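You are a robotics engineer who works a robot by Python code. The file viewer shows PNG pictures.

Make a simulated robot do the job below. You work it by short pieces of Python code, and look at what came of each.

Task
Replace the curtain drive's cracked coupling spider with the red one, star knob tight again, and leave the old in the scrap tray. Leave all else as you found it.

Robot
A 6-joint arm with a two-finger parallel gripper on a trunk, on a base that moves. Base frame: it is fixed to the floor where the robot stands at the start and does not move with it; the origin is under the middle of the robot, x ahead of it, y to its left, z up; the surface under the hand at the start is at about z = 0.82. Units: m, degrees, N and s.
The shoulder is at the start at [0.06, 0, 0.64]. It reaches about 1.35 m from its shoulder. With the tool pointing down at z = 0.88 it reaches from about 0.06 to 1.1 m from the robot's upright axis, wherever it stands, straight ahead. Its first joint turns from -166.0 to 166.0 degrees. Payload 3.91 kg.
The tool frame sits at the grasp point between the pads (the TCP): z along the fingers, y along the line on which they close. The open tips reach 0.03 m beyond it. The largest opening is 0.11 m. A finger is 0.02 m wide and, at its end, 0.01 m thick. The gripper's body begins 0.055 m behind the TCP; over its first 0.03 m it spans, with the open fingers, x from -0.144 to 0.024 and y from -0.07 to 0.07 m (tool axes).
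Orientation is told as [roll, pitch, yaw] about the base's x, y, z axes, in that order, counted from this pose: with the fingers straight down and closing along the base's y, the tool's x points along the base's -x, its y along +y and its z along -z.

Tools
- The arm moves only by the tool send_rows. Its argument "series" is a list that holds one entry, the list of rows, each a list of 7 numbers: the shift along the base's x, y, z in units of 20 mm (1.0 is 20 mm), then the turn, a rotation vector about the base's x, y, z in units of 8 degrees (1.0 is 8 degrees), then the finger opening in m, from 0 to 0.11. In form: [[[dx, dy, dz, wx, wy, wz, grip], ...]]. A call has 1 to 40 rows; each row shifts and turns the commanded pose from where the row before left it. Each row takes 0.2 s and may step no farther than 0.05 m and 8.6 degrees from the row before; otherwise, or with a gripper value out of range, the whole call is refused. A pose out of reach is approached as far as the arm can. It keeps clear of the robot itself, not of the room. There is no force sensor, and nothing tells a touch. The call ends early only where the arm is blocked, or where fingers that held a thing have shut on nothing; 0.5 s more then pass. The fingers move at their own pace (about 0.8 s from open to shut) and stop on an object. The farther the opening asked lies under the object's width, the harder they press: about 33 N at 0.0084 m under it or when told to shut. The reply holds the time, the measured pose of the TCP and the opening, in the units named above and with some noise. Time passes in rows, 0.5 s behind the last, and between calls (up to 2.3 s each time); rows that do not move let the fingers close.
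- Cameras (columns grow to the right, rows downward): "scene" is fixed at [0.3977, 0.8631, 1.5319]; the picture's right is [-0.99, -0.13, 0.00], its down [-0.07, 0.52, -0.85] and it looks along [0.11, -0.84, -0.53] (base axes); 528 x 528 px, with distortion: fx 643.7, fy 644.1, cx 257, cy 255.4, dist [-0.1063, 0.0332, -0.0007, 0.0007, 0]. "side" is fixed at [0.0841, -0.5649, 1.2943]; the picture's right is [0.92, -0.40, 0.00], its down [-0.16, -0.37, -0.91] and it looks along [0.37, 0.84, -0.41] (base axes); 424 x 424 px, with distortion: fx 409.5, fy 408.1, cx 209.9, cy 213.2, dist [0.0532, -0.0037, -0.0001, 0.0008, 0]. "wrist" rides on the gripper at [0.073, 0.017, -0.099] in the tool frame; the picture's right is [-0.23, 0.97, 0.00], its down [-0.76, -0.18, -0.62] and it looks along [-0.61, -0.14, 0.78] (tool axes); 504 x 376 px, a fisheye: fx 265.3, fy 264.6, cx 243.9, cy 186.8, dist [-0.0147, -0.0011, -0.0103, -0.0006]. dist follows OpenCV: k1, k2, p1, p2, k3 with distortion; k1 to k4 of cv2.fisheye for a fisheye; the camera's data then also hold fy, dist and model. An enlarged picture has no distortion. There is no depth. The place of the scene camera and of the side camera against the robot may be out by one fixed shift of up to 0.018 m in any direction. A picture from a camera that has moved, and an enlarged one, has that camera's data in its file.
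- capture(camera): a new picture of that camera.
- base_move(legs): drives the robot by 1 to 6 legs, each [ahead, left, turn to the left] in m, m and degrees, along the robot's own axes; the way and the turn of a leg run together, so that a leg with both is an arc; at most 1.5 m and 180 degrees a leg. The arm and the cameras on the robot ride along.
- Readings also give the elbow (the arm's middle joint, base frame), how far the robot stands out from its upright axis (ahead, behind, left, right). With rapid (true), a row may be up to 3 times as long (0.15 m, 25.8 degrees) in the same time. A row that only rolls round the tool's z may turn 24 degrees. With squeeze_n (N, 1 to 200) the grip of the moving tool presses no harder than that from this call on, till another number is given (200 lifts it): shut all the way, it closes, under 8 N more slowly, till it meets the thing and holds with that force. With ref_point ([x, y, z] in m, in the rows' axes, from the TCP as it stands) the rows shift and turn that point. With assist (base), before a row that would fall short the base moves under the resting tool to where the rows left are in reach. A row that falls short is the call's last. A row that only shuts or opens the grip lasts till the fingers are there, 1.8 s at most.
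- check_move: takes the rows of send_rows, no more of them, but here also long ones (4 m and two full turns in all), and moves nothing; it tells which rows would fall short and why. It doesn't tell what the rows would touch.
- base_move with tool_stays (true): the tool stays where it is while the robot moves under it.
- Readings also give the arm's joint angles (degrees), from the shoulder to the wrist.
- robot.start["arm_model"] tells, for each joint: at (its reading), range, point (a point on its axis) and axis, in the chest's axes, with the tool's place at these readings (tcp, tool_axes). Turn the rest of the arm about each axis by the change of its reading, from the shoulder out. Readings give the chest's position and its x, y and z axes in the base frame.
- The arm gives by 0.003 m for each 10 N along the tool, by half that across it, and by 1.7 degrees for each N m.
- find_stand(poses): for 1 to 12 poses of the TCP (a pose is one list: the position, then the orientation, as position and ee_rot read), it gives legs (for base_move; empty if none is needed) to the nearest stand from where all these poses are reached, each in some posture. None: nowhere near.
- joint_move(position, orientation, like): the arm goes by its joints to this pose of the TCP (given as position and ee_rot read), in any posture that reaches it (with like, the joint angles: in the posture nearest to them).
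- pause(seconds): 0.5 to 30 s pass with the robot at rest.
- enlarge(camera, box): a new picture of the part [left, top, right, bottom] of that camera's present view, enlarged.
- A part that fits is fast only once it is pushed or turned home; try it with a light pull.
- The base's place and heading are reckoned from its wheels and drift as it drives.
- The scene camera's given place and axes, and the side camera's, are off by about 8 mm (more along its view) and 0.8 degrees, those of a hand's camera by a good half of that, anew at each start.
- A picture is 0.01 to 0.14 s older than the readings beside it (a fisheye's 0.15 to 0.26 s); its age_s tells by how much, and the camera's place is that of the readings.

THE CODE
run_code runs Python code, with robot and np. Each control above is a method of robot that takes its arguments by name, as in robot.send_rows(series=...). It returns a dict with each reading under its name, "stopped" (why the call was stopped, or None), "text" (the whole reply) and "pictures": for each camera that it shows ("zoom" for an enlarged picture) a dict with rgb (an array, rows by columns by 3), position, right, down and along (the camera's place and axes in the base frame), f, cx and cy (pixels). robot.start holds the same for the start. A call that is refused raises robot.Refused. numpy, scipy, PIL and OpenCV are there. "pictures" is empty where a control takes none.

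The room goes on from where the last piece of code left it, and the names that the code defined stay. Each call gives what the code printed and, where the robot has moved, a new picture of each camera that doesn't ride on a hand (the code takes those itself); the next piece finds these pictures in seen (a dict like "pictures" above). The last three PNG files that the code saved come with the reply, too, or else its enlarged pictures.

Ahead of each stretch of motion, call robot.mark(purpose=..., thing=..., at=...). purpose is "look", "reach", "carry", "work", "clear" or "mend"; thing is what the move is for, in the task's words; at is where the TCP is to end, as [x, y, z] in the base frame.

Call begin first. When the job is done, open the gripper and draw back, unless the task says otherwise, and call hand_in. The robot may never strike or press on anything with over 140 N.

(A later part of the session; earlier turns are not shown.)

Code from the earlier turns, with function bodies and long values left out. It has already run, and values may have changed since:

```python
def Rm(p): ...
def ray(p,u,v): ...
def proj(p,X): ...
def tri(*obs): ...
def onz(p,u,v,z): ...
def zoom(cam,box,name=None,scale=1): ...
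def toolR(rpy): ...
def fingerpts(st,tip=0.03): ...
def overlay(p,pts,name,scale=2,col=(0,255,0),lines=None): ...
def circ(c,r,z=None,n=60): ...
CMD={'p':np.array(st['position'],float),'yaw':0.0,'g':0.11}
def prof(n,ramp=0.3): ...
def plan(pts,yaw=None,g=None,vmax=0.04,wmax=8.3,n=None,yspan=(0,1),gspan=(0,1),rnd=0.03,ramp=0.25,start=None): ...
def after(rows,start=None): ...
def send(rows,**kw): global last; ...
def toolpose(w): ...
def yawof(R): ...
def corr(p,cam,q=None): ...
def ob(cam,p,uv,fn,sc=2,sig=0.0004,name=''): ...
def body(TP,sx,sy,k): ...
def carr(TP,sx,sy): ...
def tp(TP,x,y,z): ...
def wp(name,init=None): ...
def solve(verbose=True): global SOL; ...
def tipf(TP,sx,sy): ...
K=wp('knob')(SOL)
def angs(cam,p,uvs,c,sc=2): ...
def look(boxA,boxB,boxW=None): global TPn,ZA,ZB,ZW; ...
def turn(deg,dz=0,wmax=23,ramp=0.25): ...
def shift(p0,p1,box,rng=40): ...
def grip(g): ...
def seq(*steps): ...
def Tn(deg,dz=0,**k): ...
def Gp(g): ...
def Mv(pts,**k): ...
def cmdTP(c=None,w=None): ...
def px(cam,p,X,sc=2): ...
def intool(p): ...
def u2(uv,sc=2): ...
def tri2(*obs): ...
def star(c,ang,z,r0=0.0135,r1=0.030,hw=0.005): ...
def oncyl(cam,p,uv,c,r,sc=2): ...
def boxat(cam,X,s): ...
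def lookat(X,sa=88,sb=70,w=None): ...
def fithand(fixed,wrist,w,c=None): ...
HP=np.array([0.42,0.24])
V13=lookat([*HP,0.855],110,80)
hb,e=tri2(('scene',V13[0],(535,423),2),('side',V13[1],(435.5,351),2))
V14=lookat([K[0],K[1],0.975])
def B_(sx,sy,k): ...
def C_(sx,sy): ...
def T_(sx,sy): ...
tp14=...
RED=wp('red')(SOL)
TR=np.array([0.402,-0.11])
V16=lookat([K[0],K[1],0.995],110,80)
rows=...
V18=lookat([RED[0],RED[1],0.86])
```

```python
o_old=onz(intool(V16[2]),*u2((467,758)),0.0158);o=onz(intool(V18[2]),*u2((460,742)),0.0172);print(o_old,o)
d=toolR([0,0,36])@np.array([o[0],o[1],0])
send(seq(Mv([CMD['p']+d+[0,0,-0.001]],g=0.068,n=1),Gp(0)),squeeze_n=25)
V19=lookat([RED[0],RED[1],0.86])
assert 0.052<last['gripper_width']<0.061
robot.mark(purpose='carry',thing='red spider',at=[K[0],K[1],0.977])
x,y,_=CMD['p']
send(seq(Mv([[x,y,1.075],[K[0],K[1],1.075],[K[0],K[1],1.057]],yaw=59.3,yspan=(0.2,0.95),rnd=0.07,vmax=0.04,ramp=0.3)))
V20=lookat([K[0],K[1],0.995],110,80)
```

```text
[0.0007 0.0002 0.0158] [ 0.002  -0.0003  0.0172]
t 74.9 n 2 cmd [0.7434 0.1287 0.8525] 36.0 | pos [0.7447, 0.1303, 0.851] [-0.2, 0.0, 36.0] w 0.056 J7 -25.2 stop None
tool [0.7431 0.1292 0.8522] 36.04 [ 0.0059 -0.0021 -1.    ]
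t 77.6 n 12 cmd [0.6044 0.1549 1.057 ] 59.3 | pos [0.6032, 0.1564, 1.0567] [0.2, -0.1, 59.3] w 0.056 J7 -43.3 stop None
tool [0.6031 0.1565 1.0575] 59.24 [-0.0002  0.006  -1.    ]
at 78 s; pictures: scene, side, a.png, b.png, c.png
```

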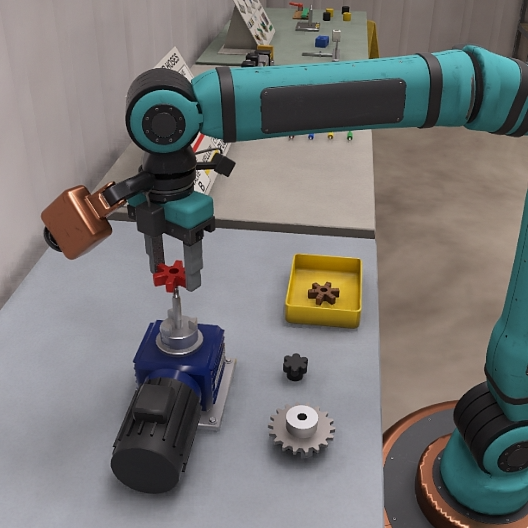

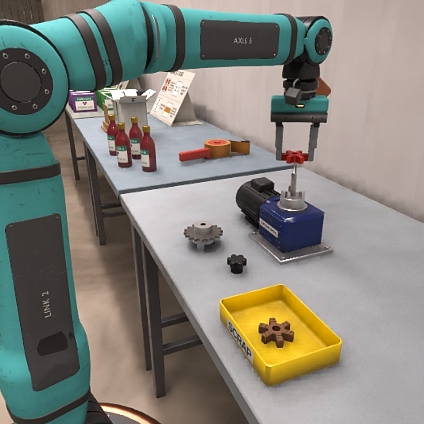

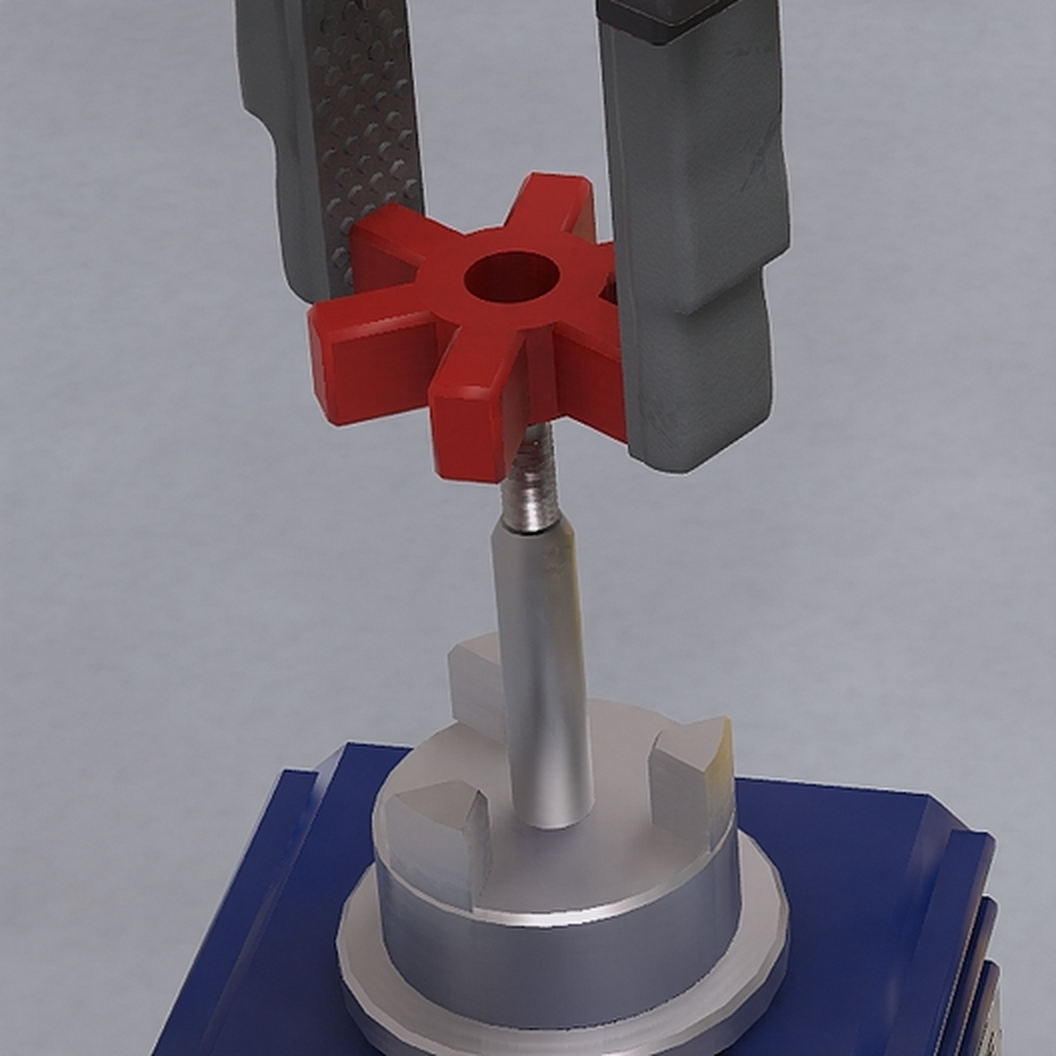

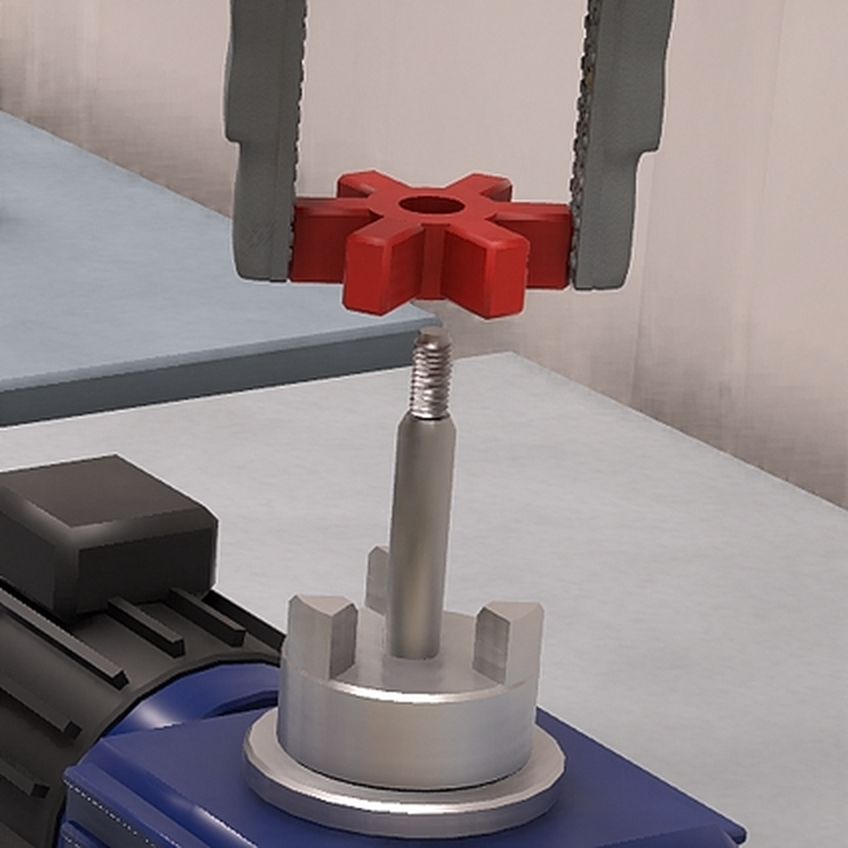

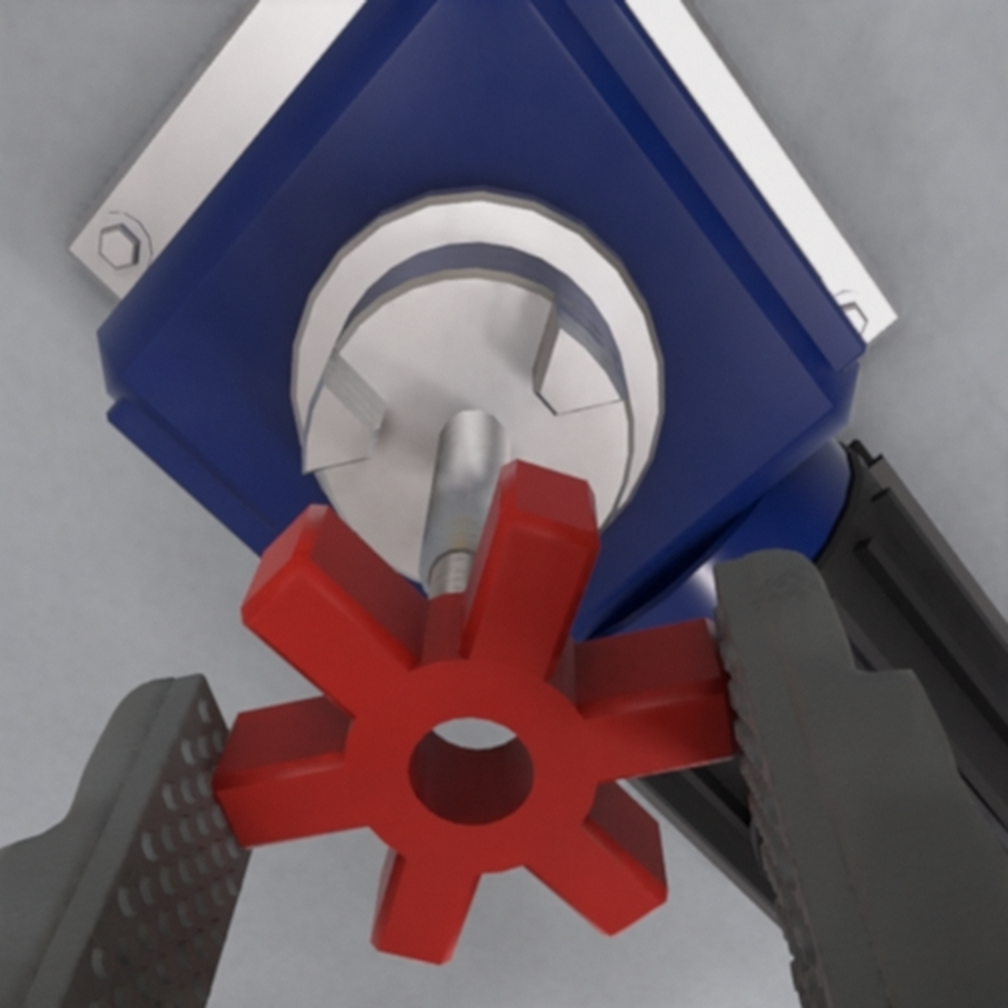

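```python
hr,e=tri2(('scene',V20[0],(512,276.5),2),('side',V20[1],(430.5,205),2));print('red bore',hr,e,hr[:2]-K[:2])
ho,e=tri2(('scene',V16[0],(509.5,208),2),('side',V16[1],(443,160),2));print('old bore',ho,e,ho[:2]-K[:2])
print('jaws scene',[oncyl('scene',V20[0],uv,K,0.0268) for uv in [(388,866),(475,908),(708,851)]])
print('jaws side',[oncyl('side',V20[1],uv,K,0.0268) for uv in [(330,680),(504,685)]])
def jaws(c,ang,z,gap=0.0052):
    out=[]
    for k in range(3):
        a=ang+120*k;P=[]
        for r,s in((0.015,-1),(0.0268,-1),(0.0268,0),(0.0268,1),(0.015,1),(0.015,-1)):
            b=np.radians(a+s*(30-np.degrees(np.arcsin(gap/r))));P.append([c[0]+r*np.cos(b),c[1]+r*np.sin(b),z])
        out.append(np.array(P))
    return out
L=[star(hr,29.3,hr[2],r1=0.029,hw=0.0045)]+jaws(K,59.3,0.9455)+jaws(K,59.3,0.9595,0.0062)
overlay(corr(V20[0],'scene'),None,'a.png',lines=L);overlay(corr(V20[1],'side'),None,'b.png',lines=L)
```

```text
red bore [0.6034 0.1579 1.0413] [0.00013532916599293845, 0.00013532916599272838] [-0.001  0.003]
old bore [0.6038 0.1554 1.0512] [3.954866652491001e-05, 3.954866652473692e-05] [-0.0006  0.0005]
jaws scene [(np.float64(37.8), np.float64(0.9441)), (np.float64(77.8), np.float64(0.9458)), (np.float64(160.5), np.float64(0.9456))]
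jaws side [(np.float64(-162.4), np.float64(0.9453)), (np.float64(-79.1), np.float64(0.9455))]
at 78 s; pictures: a.png, b.png
```

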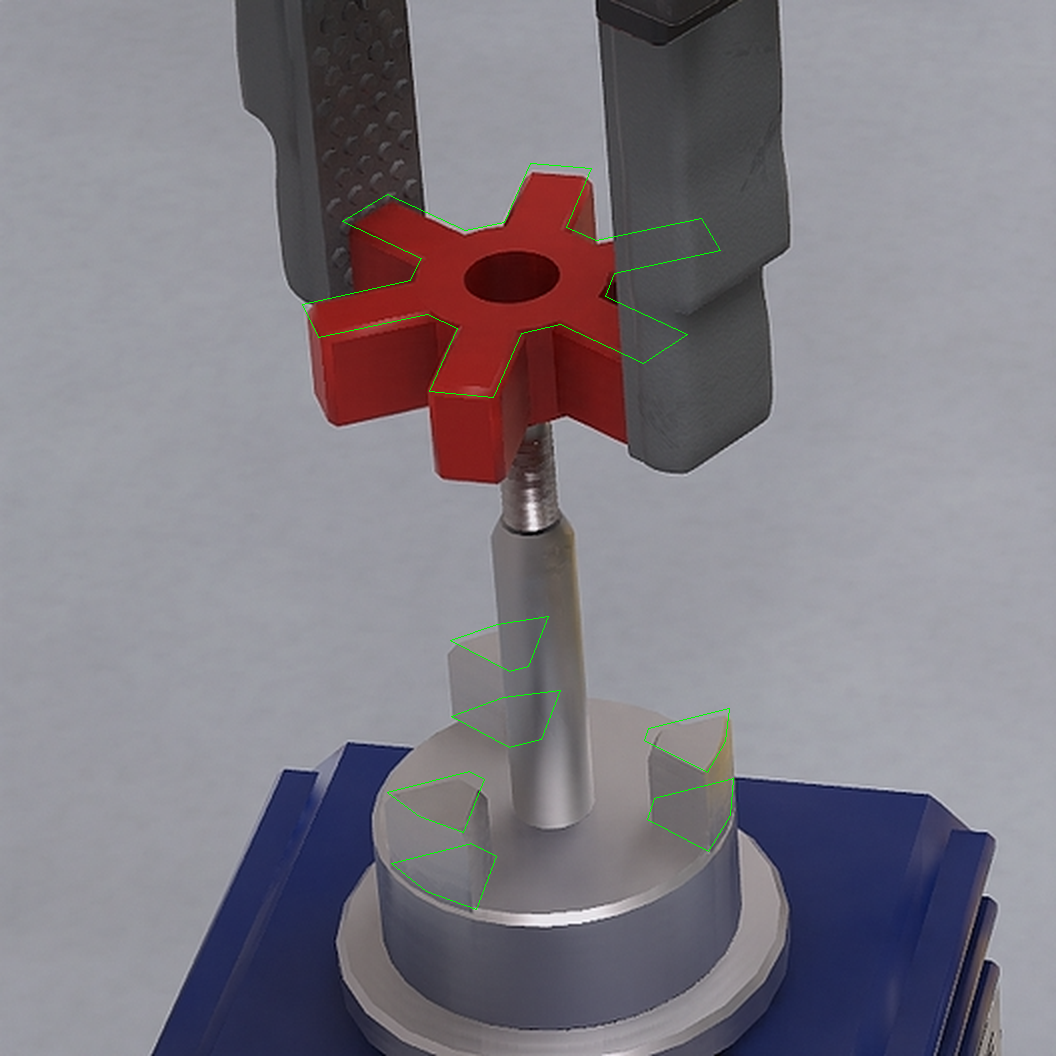

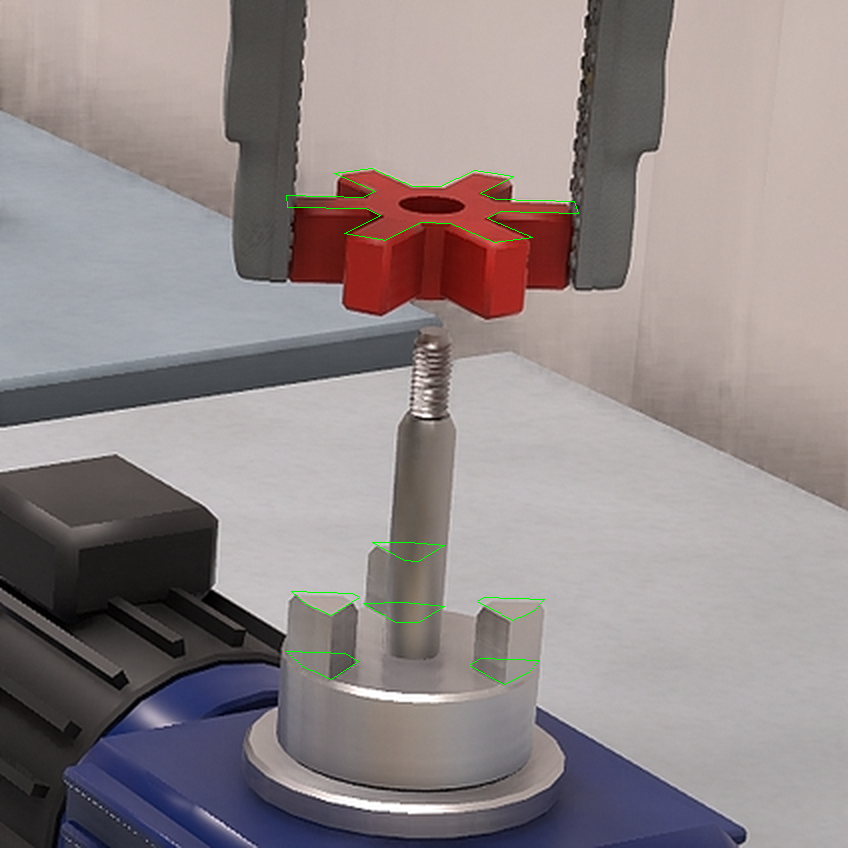

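```python
CMD['p']=np.array([K[0]-0.0008,K[1]+0.0028,1.0573])
robot.mark(purpose='carry',thing='red spider',at=[K[0],K[1],0.977])
send(seq(Mv([[K[0],K[1],1.054]],n=2),Mv([[K[0],K[1],0.9755]],vmax=0.011,ramp=0.3)))
V21=lookat([K[0],K[1],0.975])
```

```text
t 80.2 n 12 cmd [0.6044 0.1549 0.9755] 59.3 | pos [0.6051, 0.1527, 0.9774] [0.2, 0.0, 59.2] w 0.056 J7 -43.6 stop None
tool [0.6049 0.1532 0.9762] 59.14 [-0.0002  0.0039 -1.    ]
at 80 s; pictures: scene, side, a.png, b.png, c.png
```

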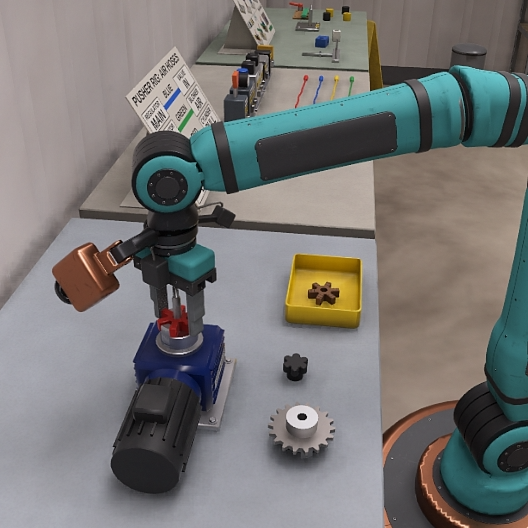

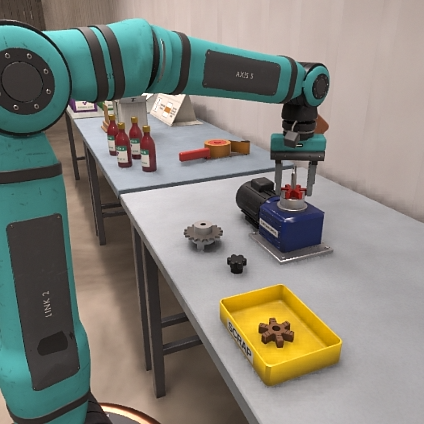

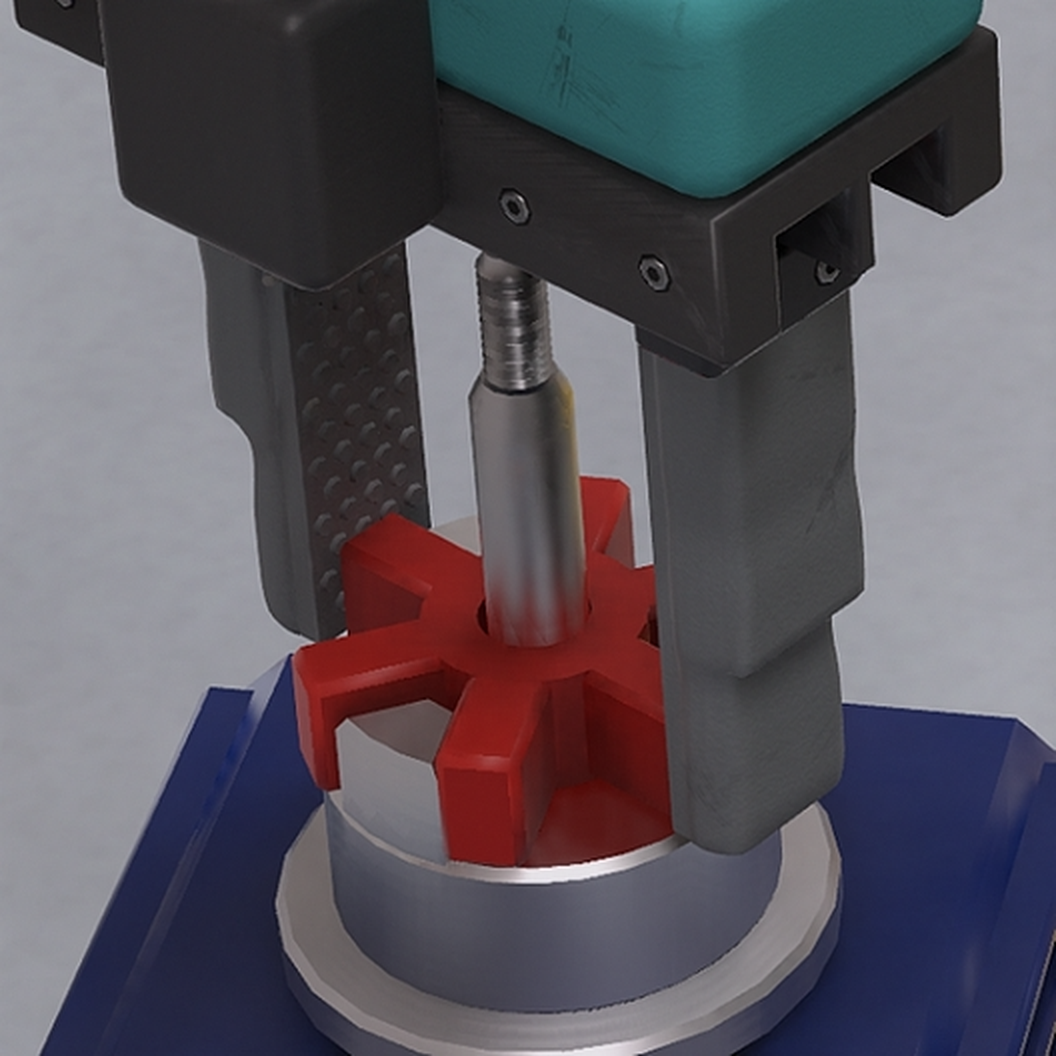

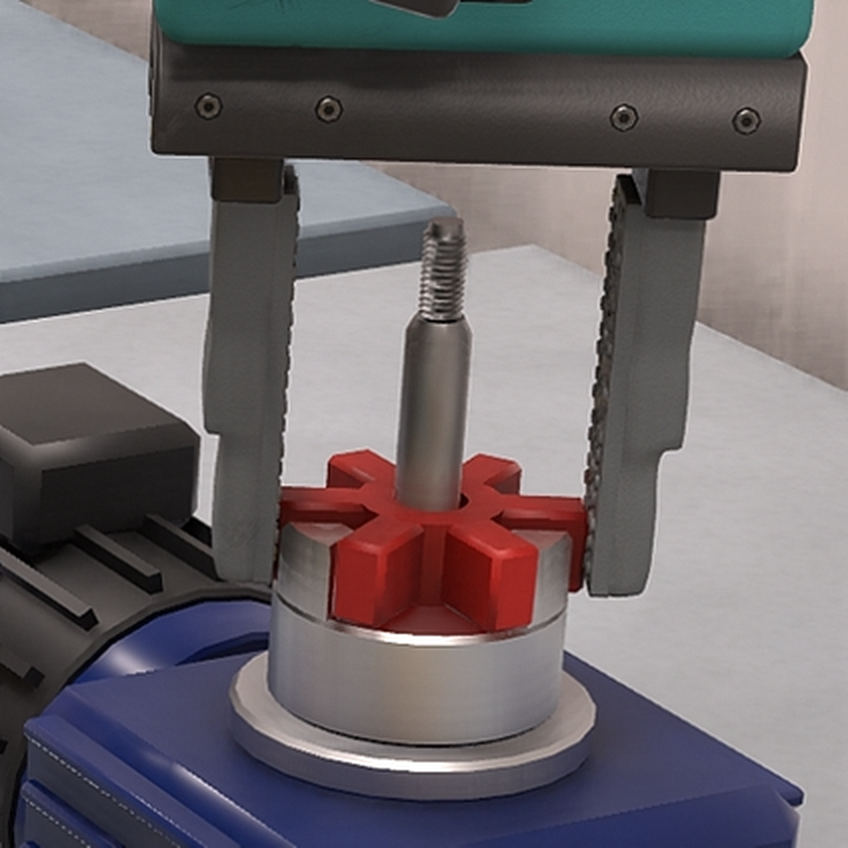

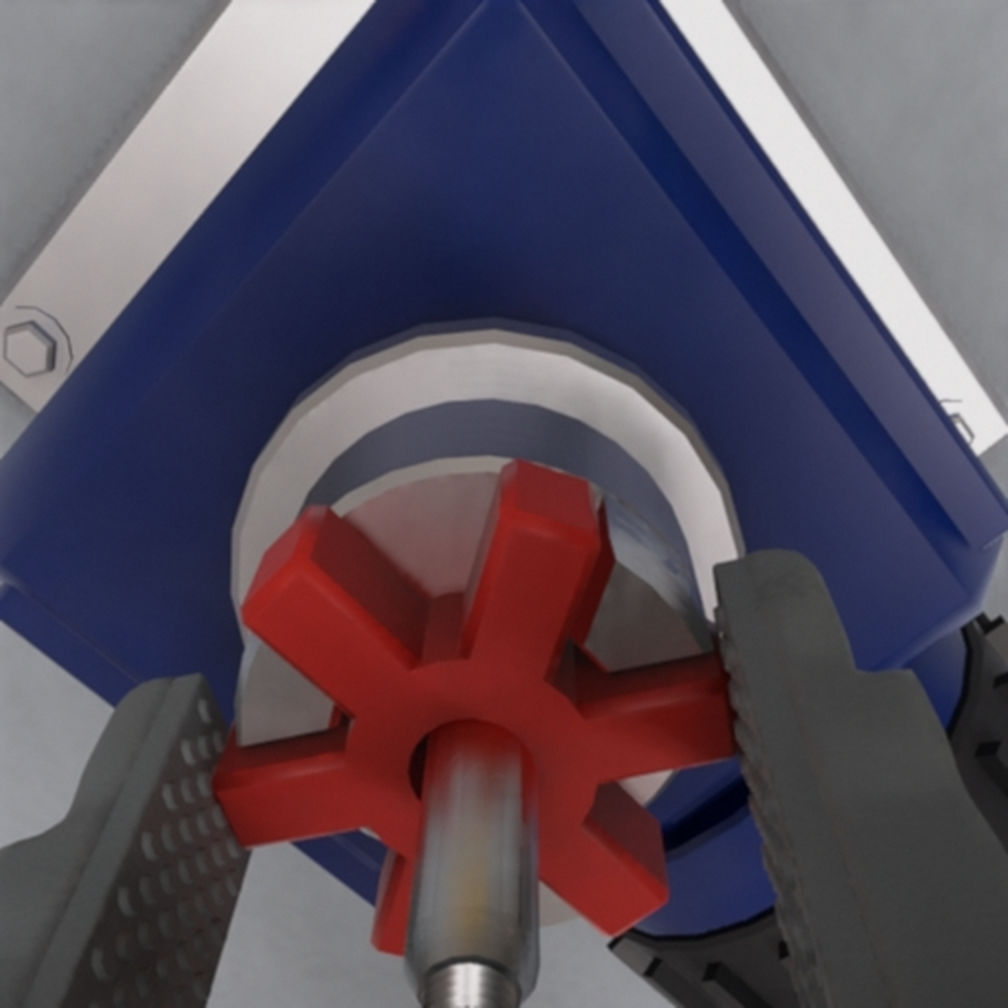

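```python
print(tri2(('scene',V14[0],(537,621),2),('side',V14[1],(427,506),2)),tri2(('scene',V21[0],(534,612),2),('side',V21[1],(431,501),2)))
robot.mark(purpose='work',thing='red spider',at=[K[0],K[1],0.976])
CMD['p']=CMD['p']+np.array([0.0005,-0.0011,0])
send(seq(Mv([[K[0],K[1],0.973]],n=2)))
V22=lookat([K[0],K[1],0.975])
print(shift(V21[0],V22[0],(450,720,540,800),15),shift(V21[1],V22[1],(320,440,390,490),15))
```

```text
(array([0.6045, 0.1546, 0.9609]), [0.00021381054630763285, 0.00021381054630761784]) (array([0.605 , 0.1542, 0.9619]), [0.00015351471672079686, 0.00015351471672097925])
t 81.1 n 2 cmd [0.6044 0.1549 0.973 ] 59.3 | pos [0.605, 0.1529, 0.9772] [0.0, 0.0, 59.2] w 0.056 J7 -43.4 stop None
tool [0.6038 0.1525 0.9777] 59.16 [ 0.0022  0.0002 -1.    ]
(0.0, 10.0, 0.979) (-1.0, 6.5, 0.995)
at 81 s; pictures: scene, side, a.png, b.png, c.png
```

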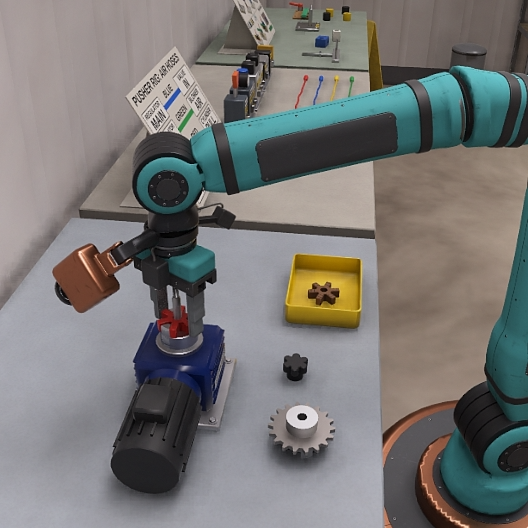

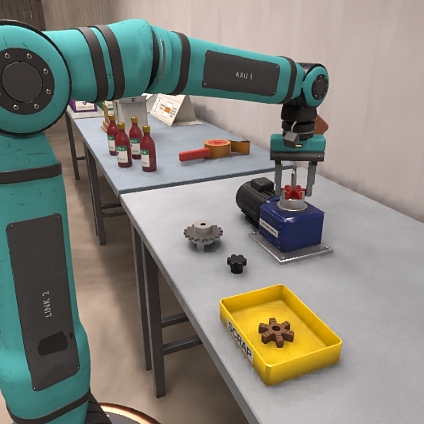

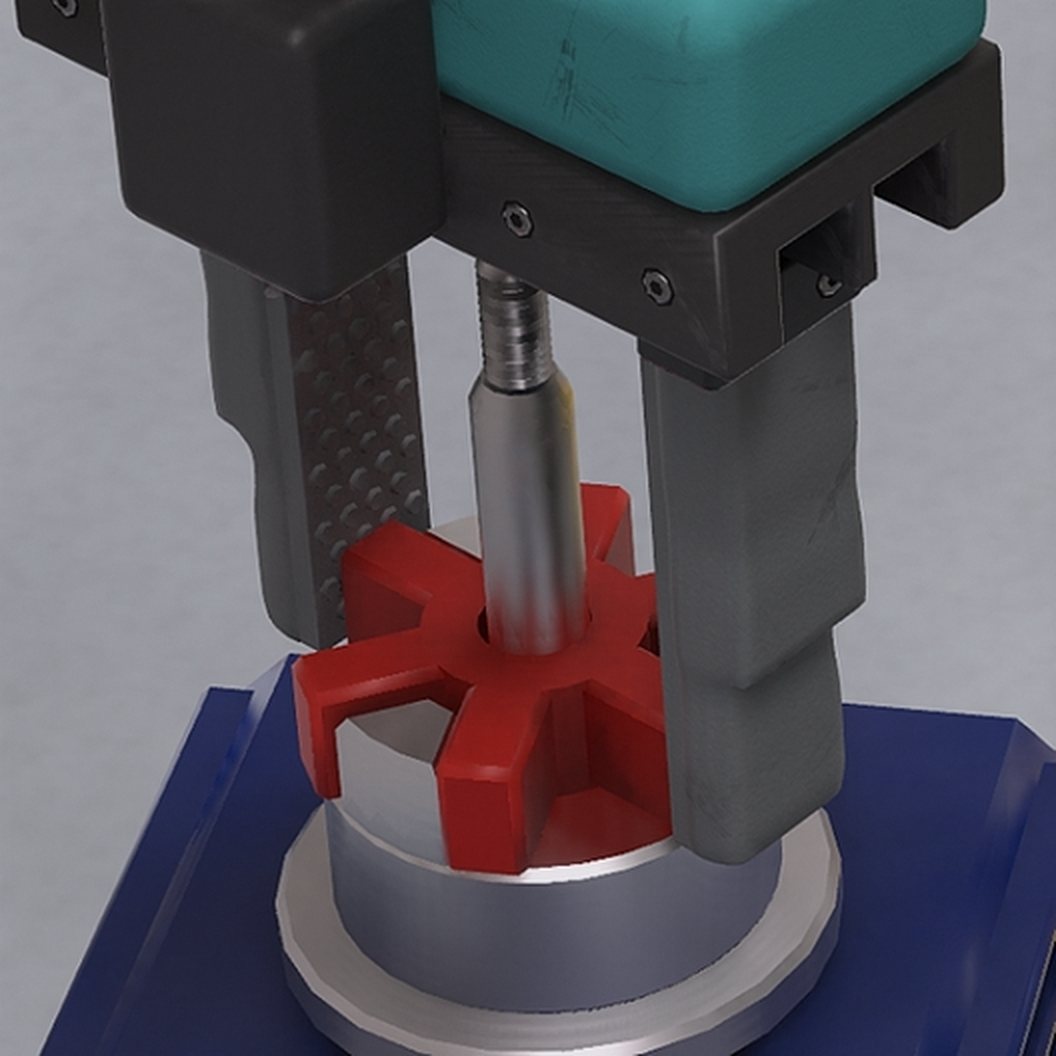

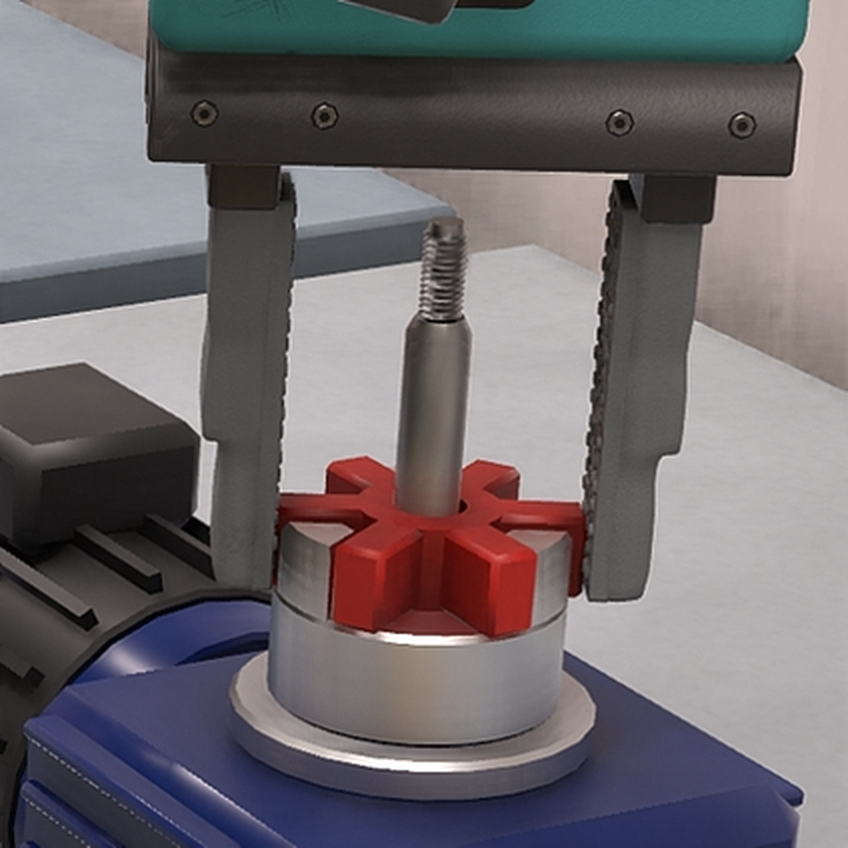

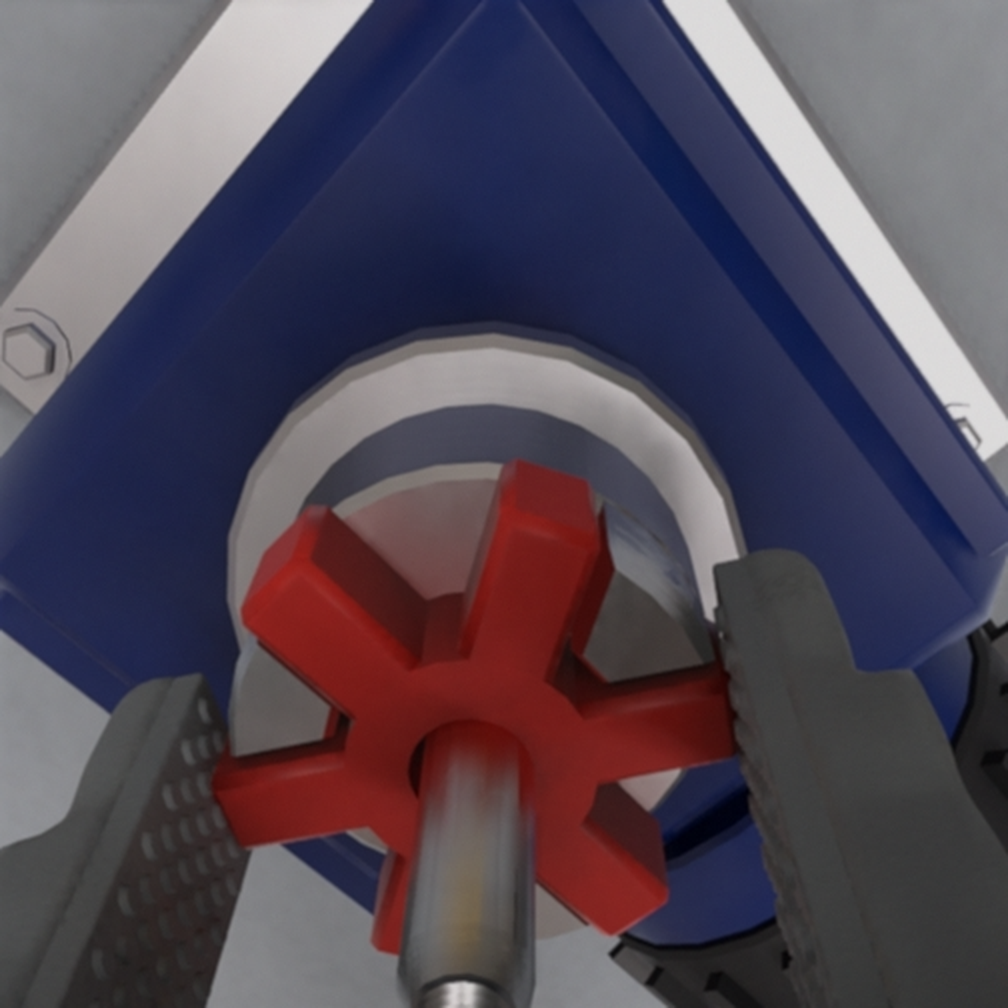

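```python
HA=zoom('scene',boxat('scene',[*HP,0.855],110));HB=zoom('side',boxat('side',[*HP,0.855],80))
print('hub moved?',shift(V13[0],HA,(475,375,595,470),15),shift(V13[1],HB,(395,325,475,375),15),shift(V13[0],HA,(330,690,720,840),15))
robot.mark(purpose='clear',thing='red spider',at=[K[0],K[1],0.976])
send(plan([CMD['p']+[0,0,0.001]],g=0.078,n=1)+grip(0.078))
CMD['p']=CMD['p']+np.array([0,-0.001,0])
robot.mark(purpose='reach',thing='sprocket hub of the coupling',at=[hb[0],hb[1],0.8885])
send(seq(Mv([[K[0],K[1],1.085],[0.51,0.198,1.085],[hb[0],hb[1],1.01],[hb[0],hb[1],0.8885]],yaw=60,g=0.064,gspan=(0.4,0.8),rnd=0.05,vmax=0.042,ramp=0.3)))
V23=lookat([*HP,0.855],110,80)
SA=zoom('scene',boxat('scene',[K[0],K[1],0.975],88),'a.png',2)
```

```text
hub moved? (0.0, 1.5, 0.995) (-0.5, 0.0, 0.991) (0.5, 2.0, 0.728)
t 81.7 n 2 cmd [0.6044 0.1549 0.974 ] 59.3 | pos [0.6063, 0.1548, 0.9732] [0.0, 0.0, 59.2] w 0.0781 J7 -43.3 stop None
t 84.9 n 14 cmd [0.4204 0.2389 0.8885] 60.0 | pos [0.4202, 0.2392, 0.8862] [-0.2, 0.1, 60.0] w 0.0641 J7 -26.1 stop None
tool [0.4209 0.2399 0.8878] 59.97 [ 0.0035 -0.0011 -1.    ]
at 85 s; pictures: scene, side, b.png, c.png, a.png
```

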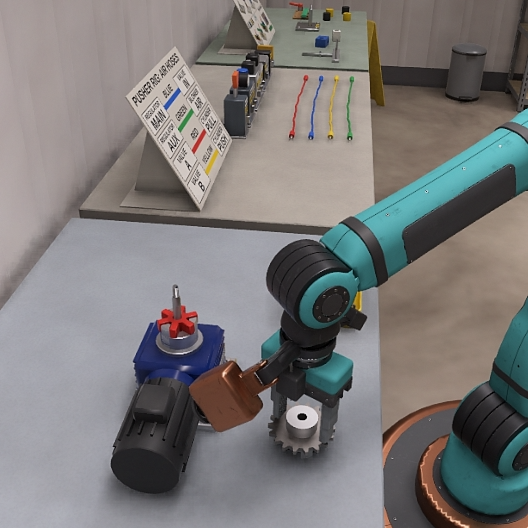

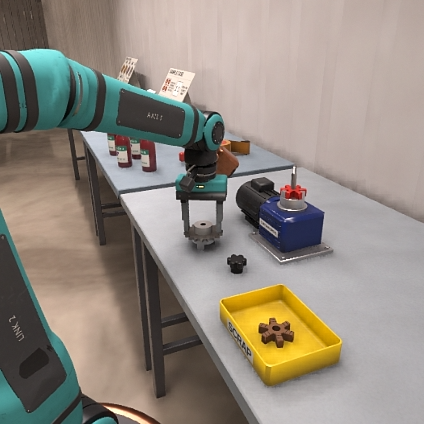

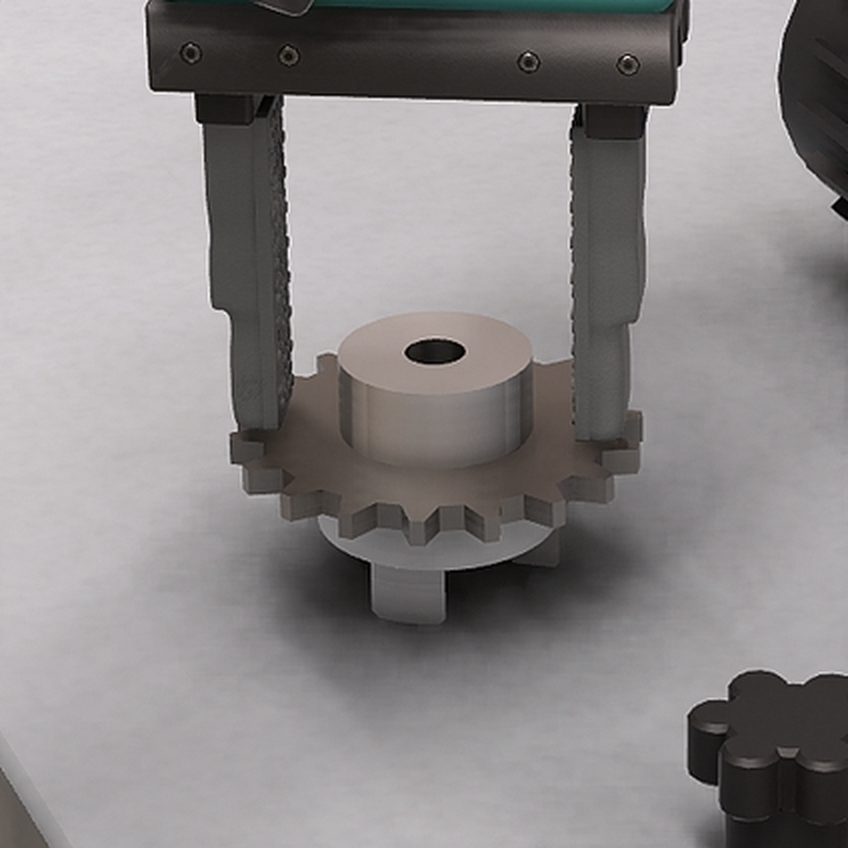

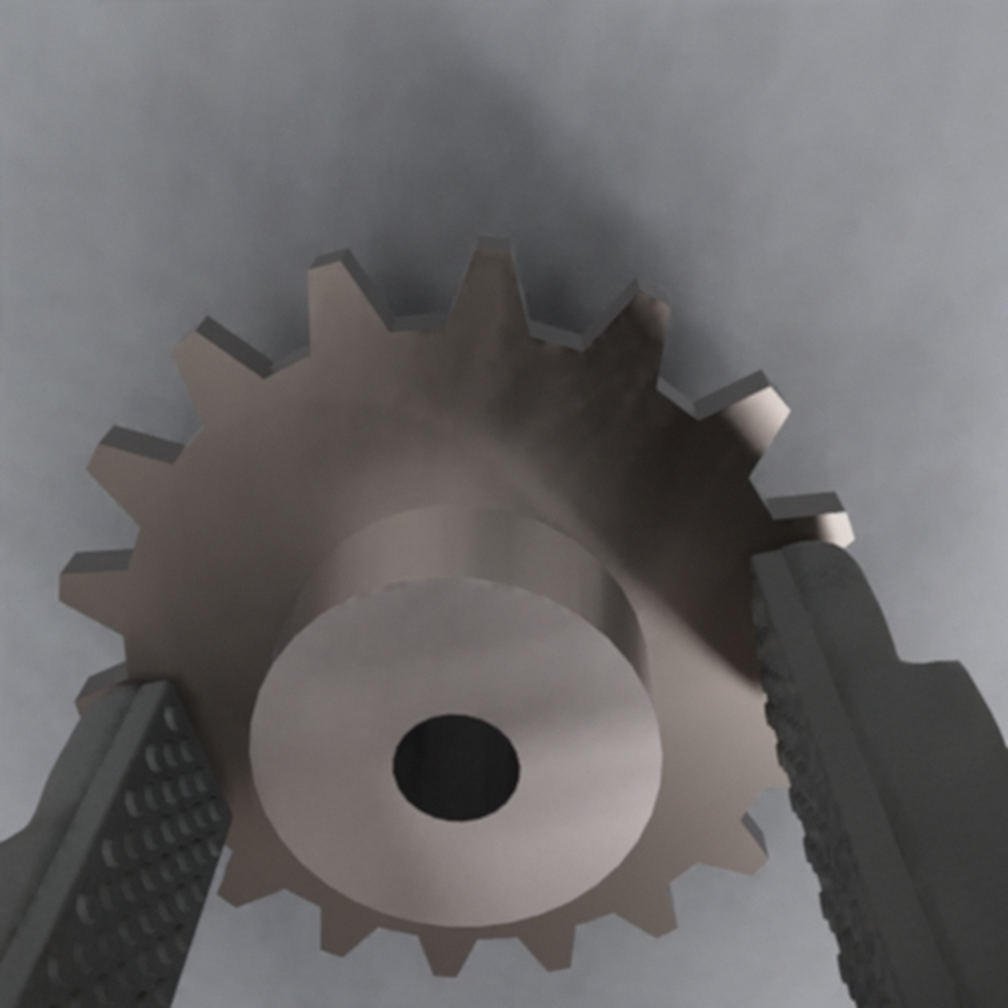

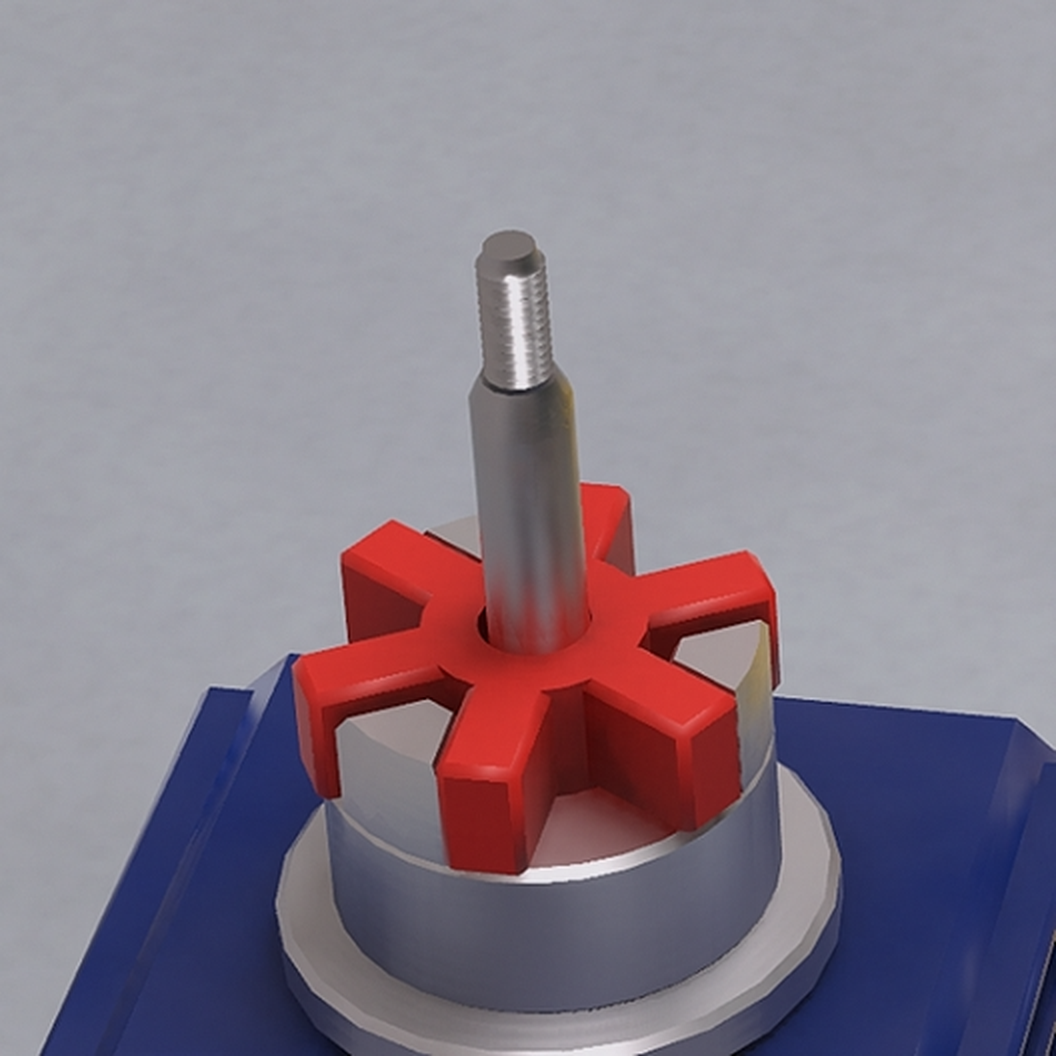

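```python
o=onz(intool(V23[2]),*u2((456.5,767.5)),0.0145);print(o)
d=toolR([0,0,60])@np.array([o[0],o[1],0]);CMD['p']=CMD['p']-d
send(seq(Mv([CMD['p']+d],g=0.054,n=1),Gp(0)),squeeze_n=200)
assert 0.036<last['gripper_width']<0.045
robot.mark(purpose='carry',thing='sprocket hub of the coupling',at=[K[0],K[1],1.015])
x,y,_=CMD['p']
send(seq(Mv([[x,y,1.11],[K[0],K[1],1.115],[K[0],K[1],1.08]],yaw=68.2,rnd=0.09,vmax=0.04,ramp=0.3)))
V24=lookat([K[0],K[1],1.01],130,90)
```

```text
[ 0.0006 -0.0009  0.0145]
t 85.6 n 2 cmd [0.4204 0.2389 0.8885] 60.0 | pos [0.4219, 0.2396, 0.8857] [0.0, 0.2, 60.0] w 0.0397 J7 -26.3 stop None
t 88.9 n 14 cmd [0.6044 0.1549 1.08  ] 68.2 | pos [0.6059, 0.1541, 1.0787] [0.4, 0.1, 67.9] w 0.0397 J7 -52.2 stop None
tool [0.6068 0.1539 1.0799] 67.79 [-0.003  0.005 -1.   ]
at 89 s; pictures: scene, side, a.png, b.png, c.png
```

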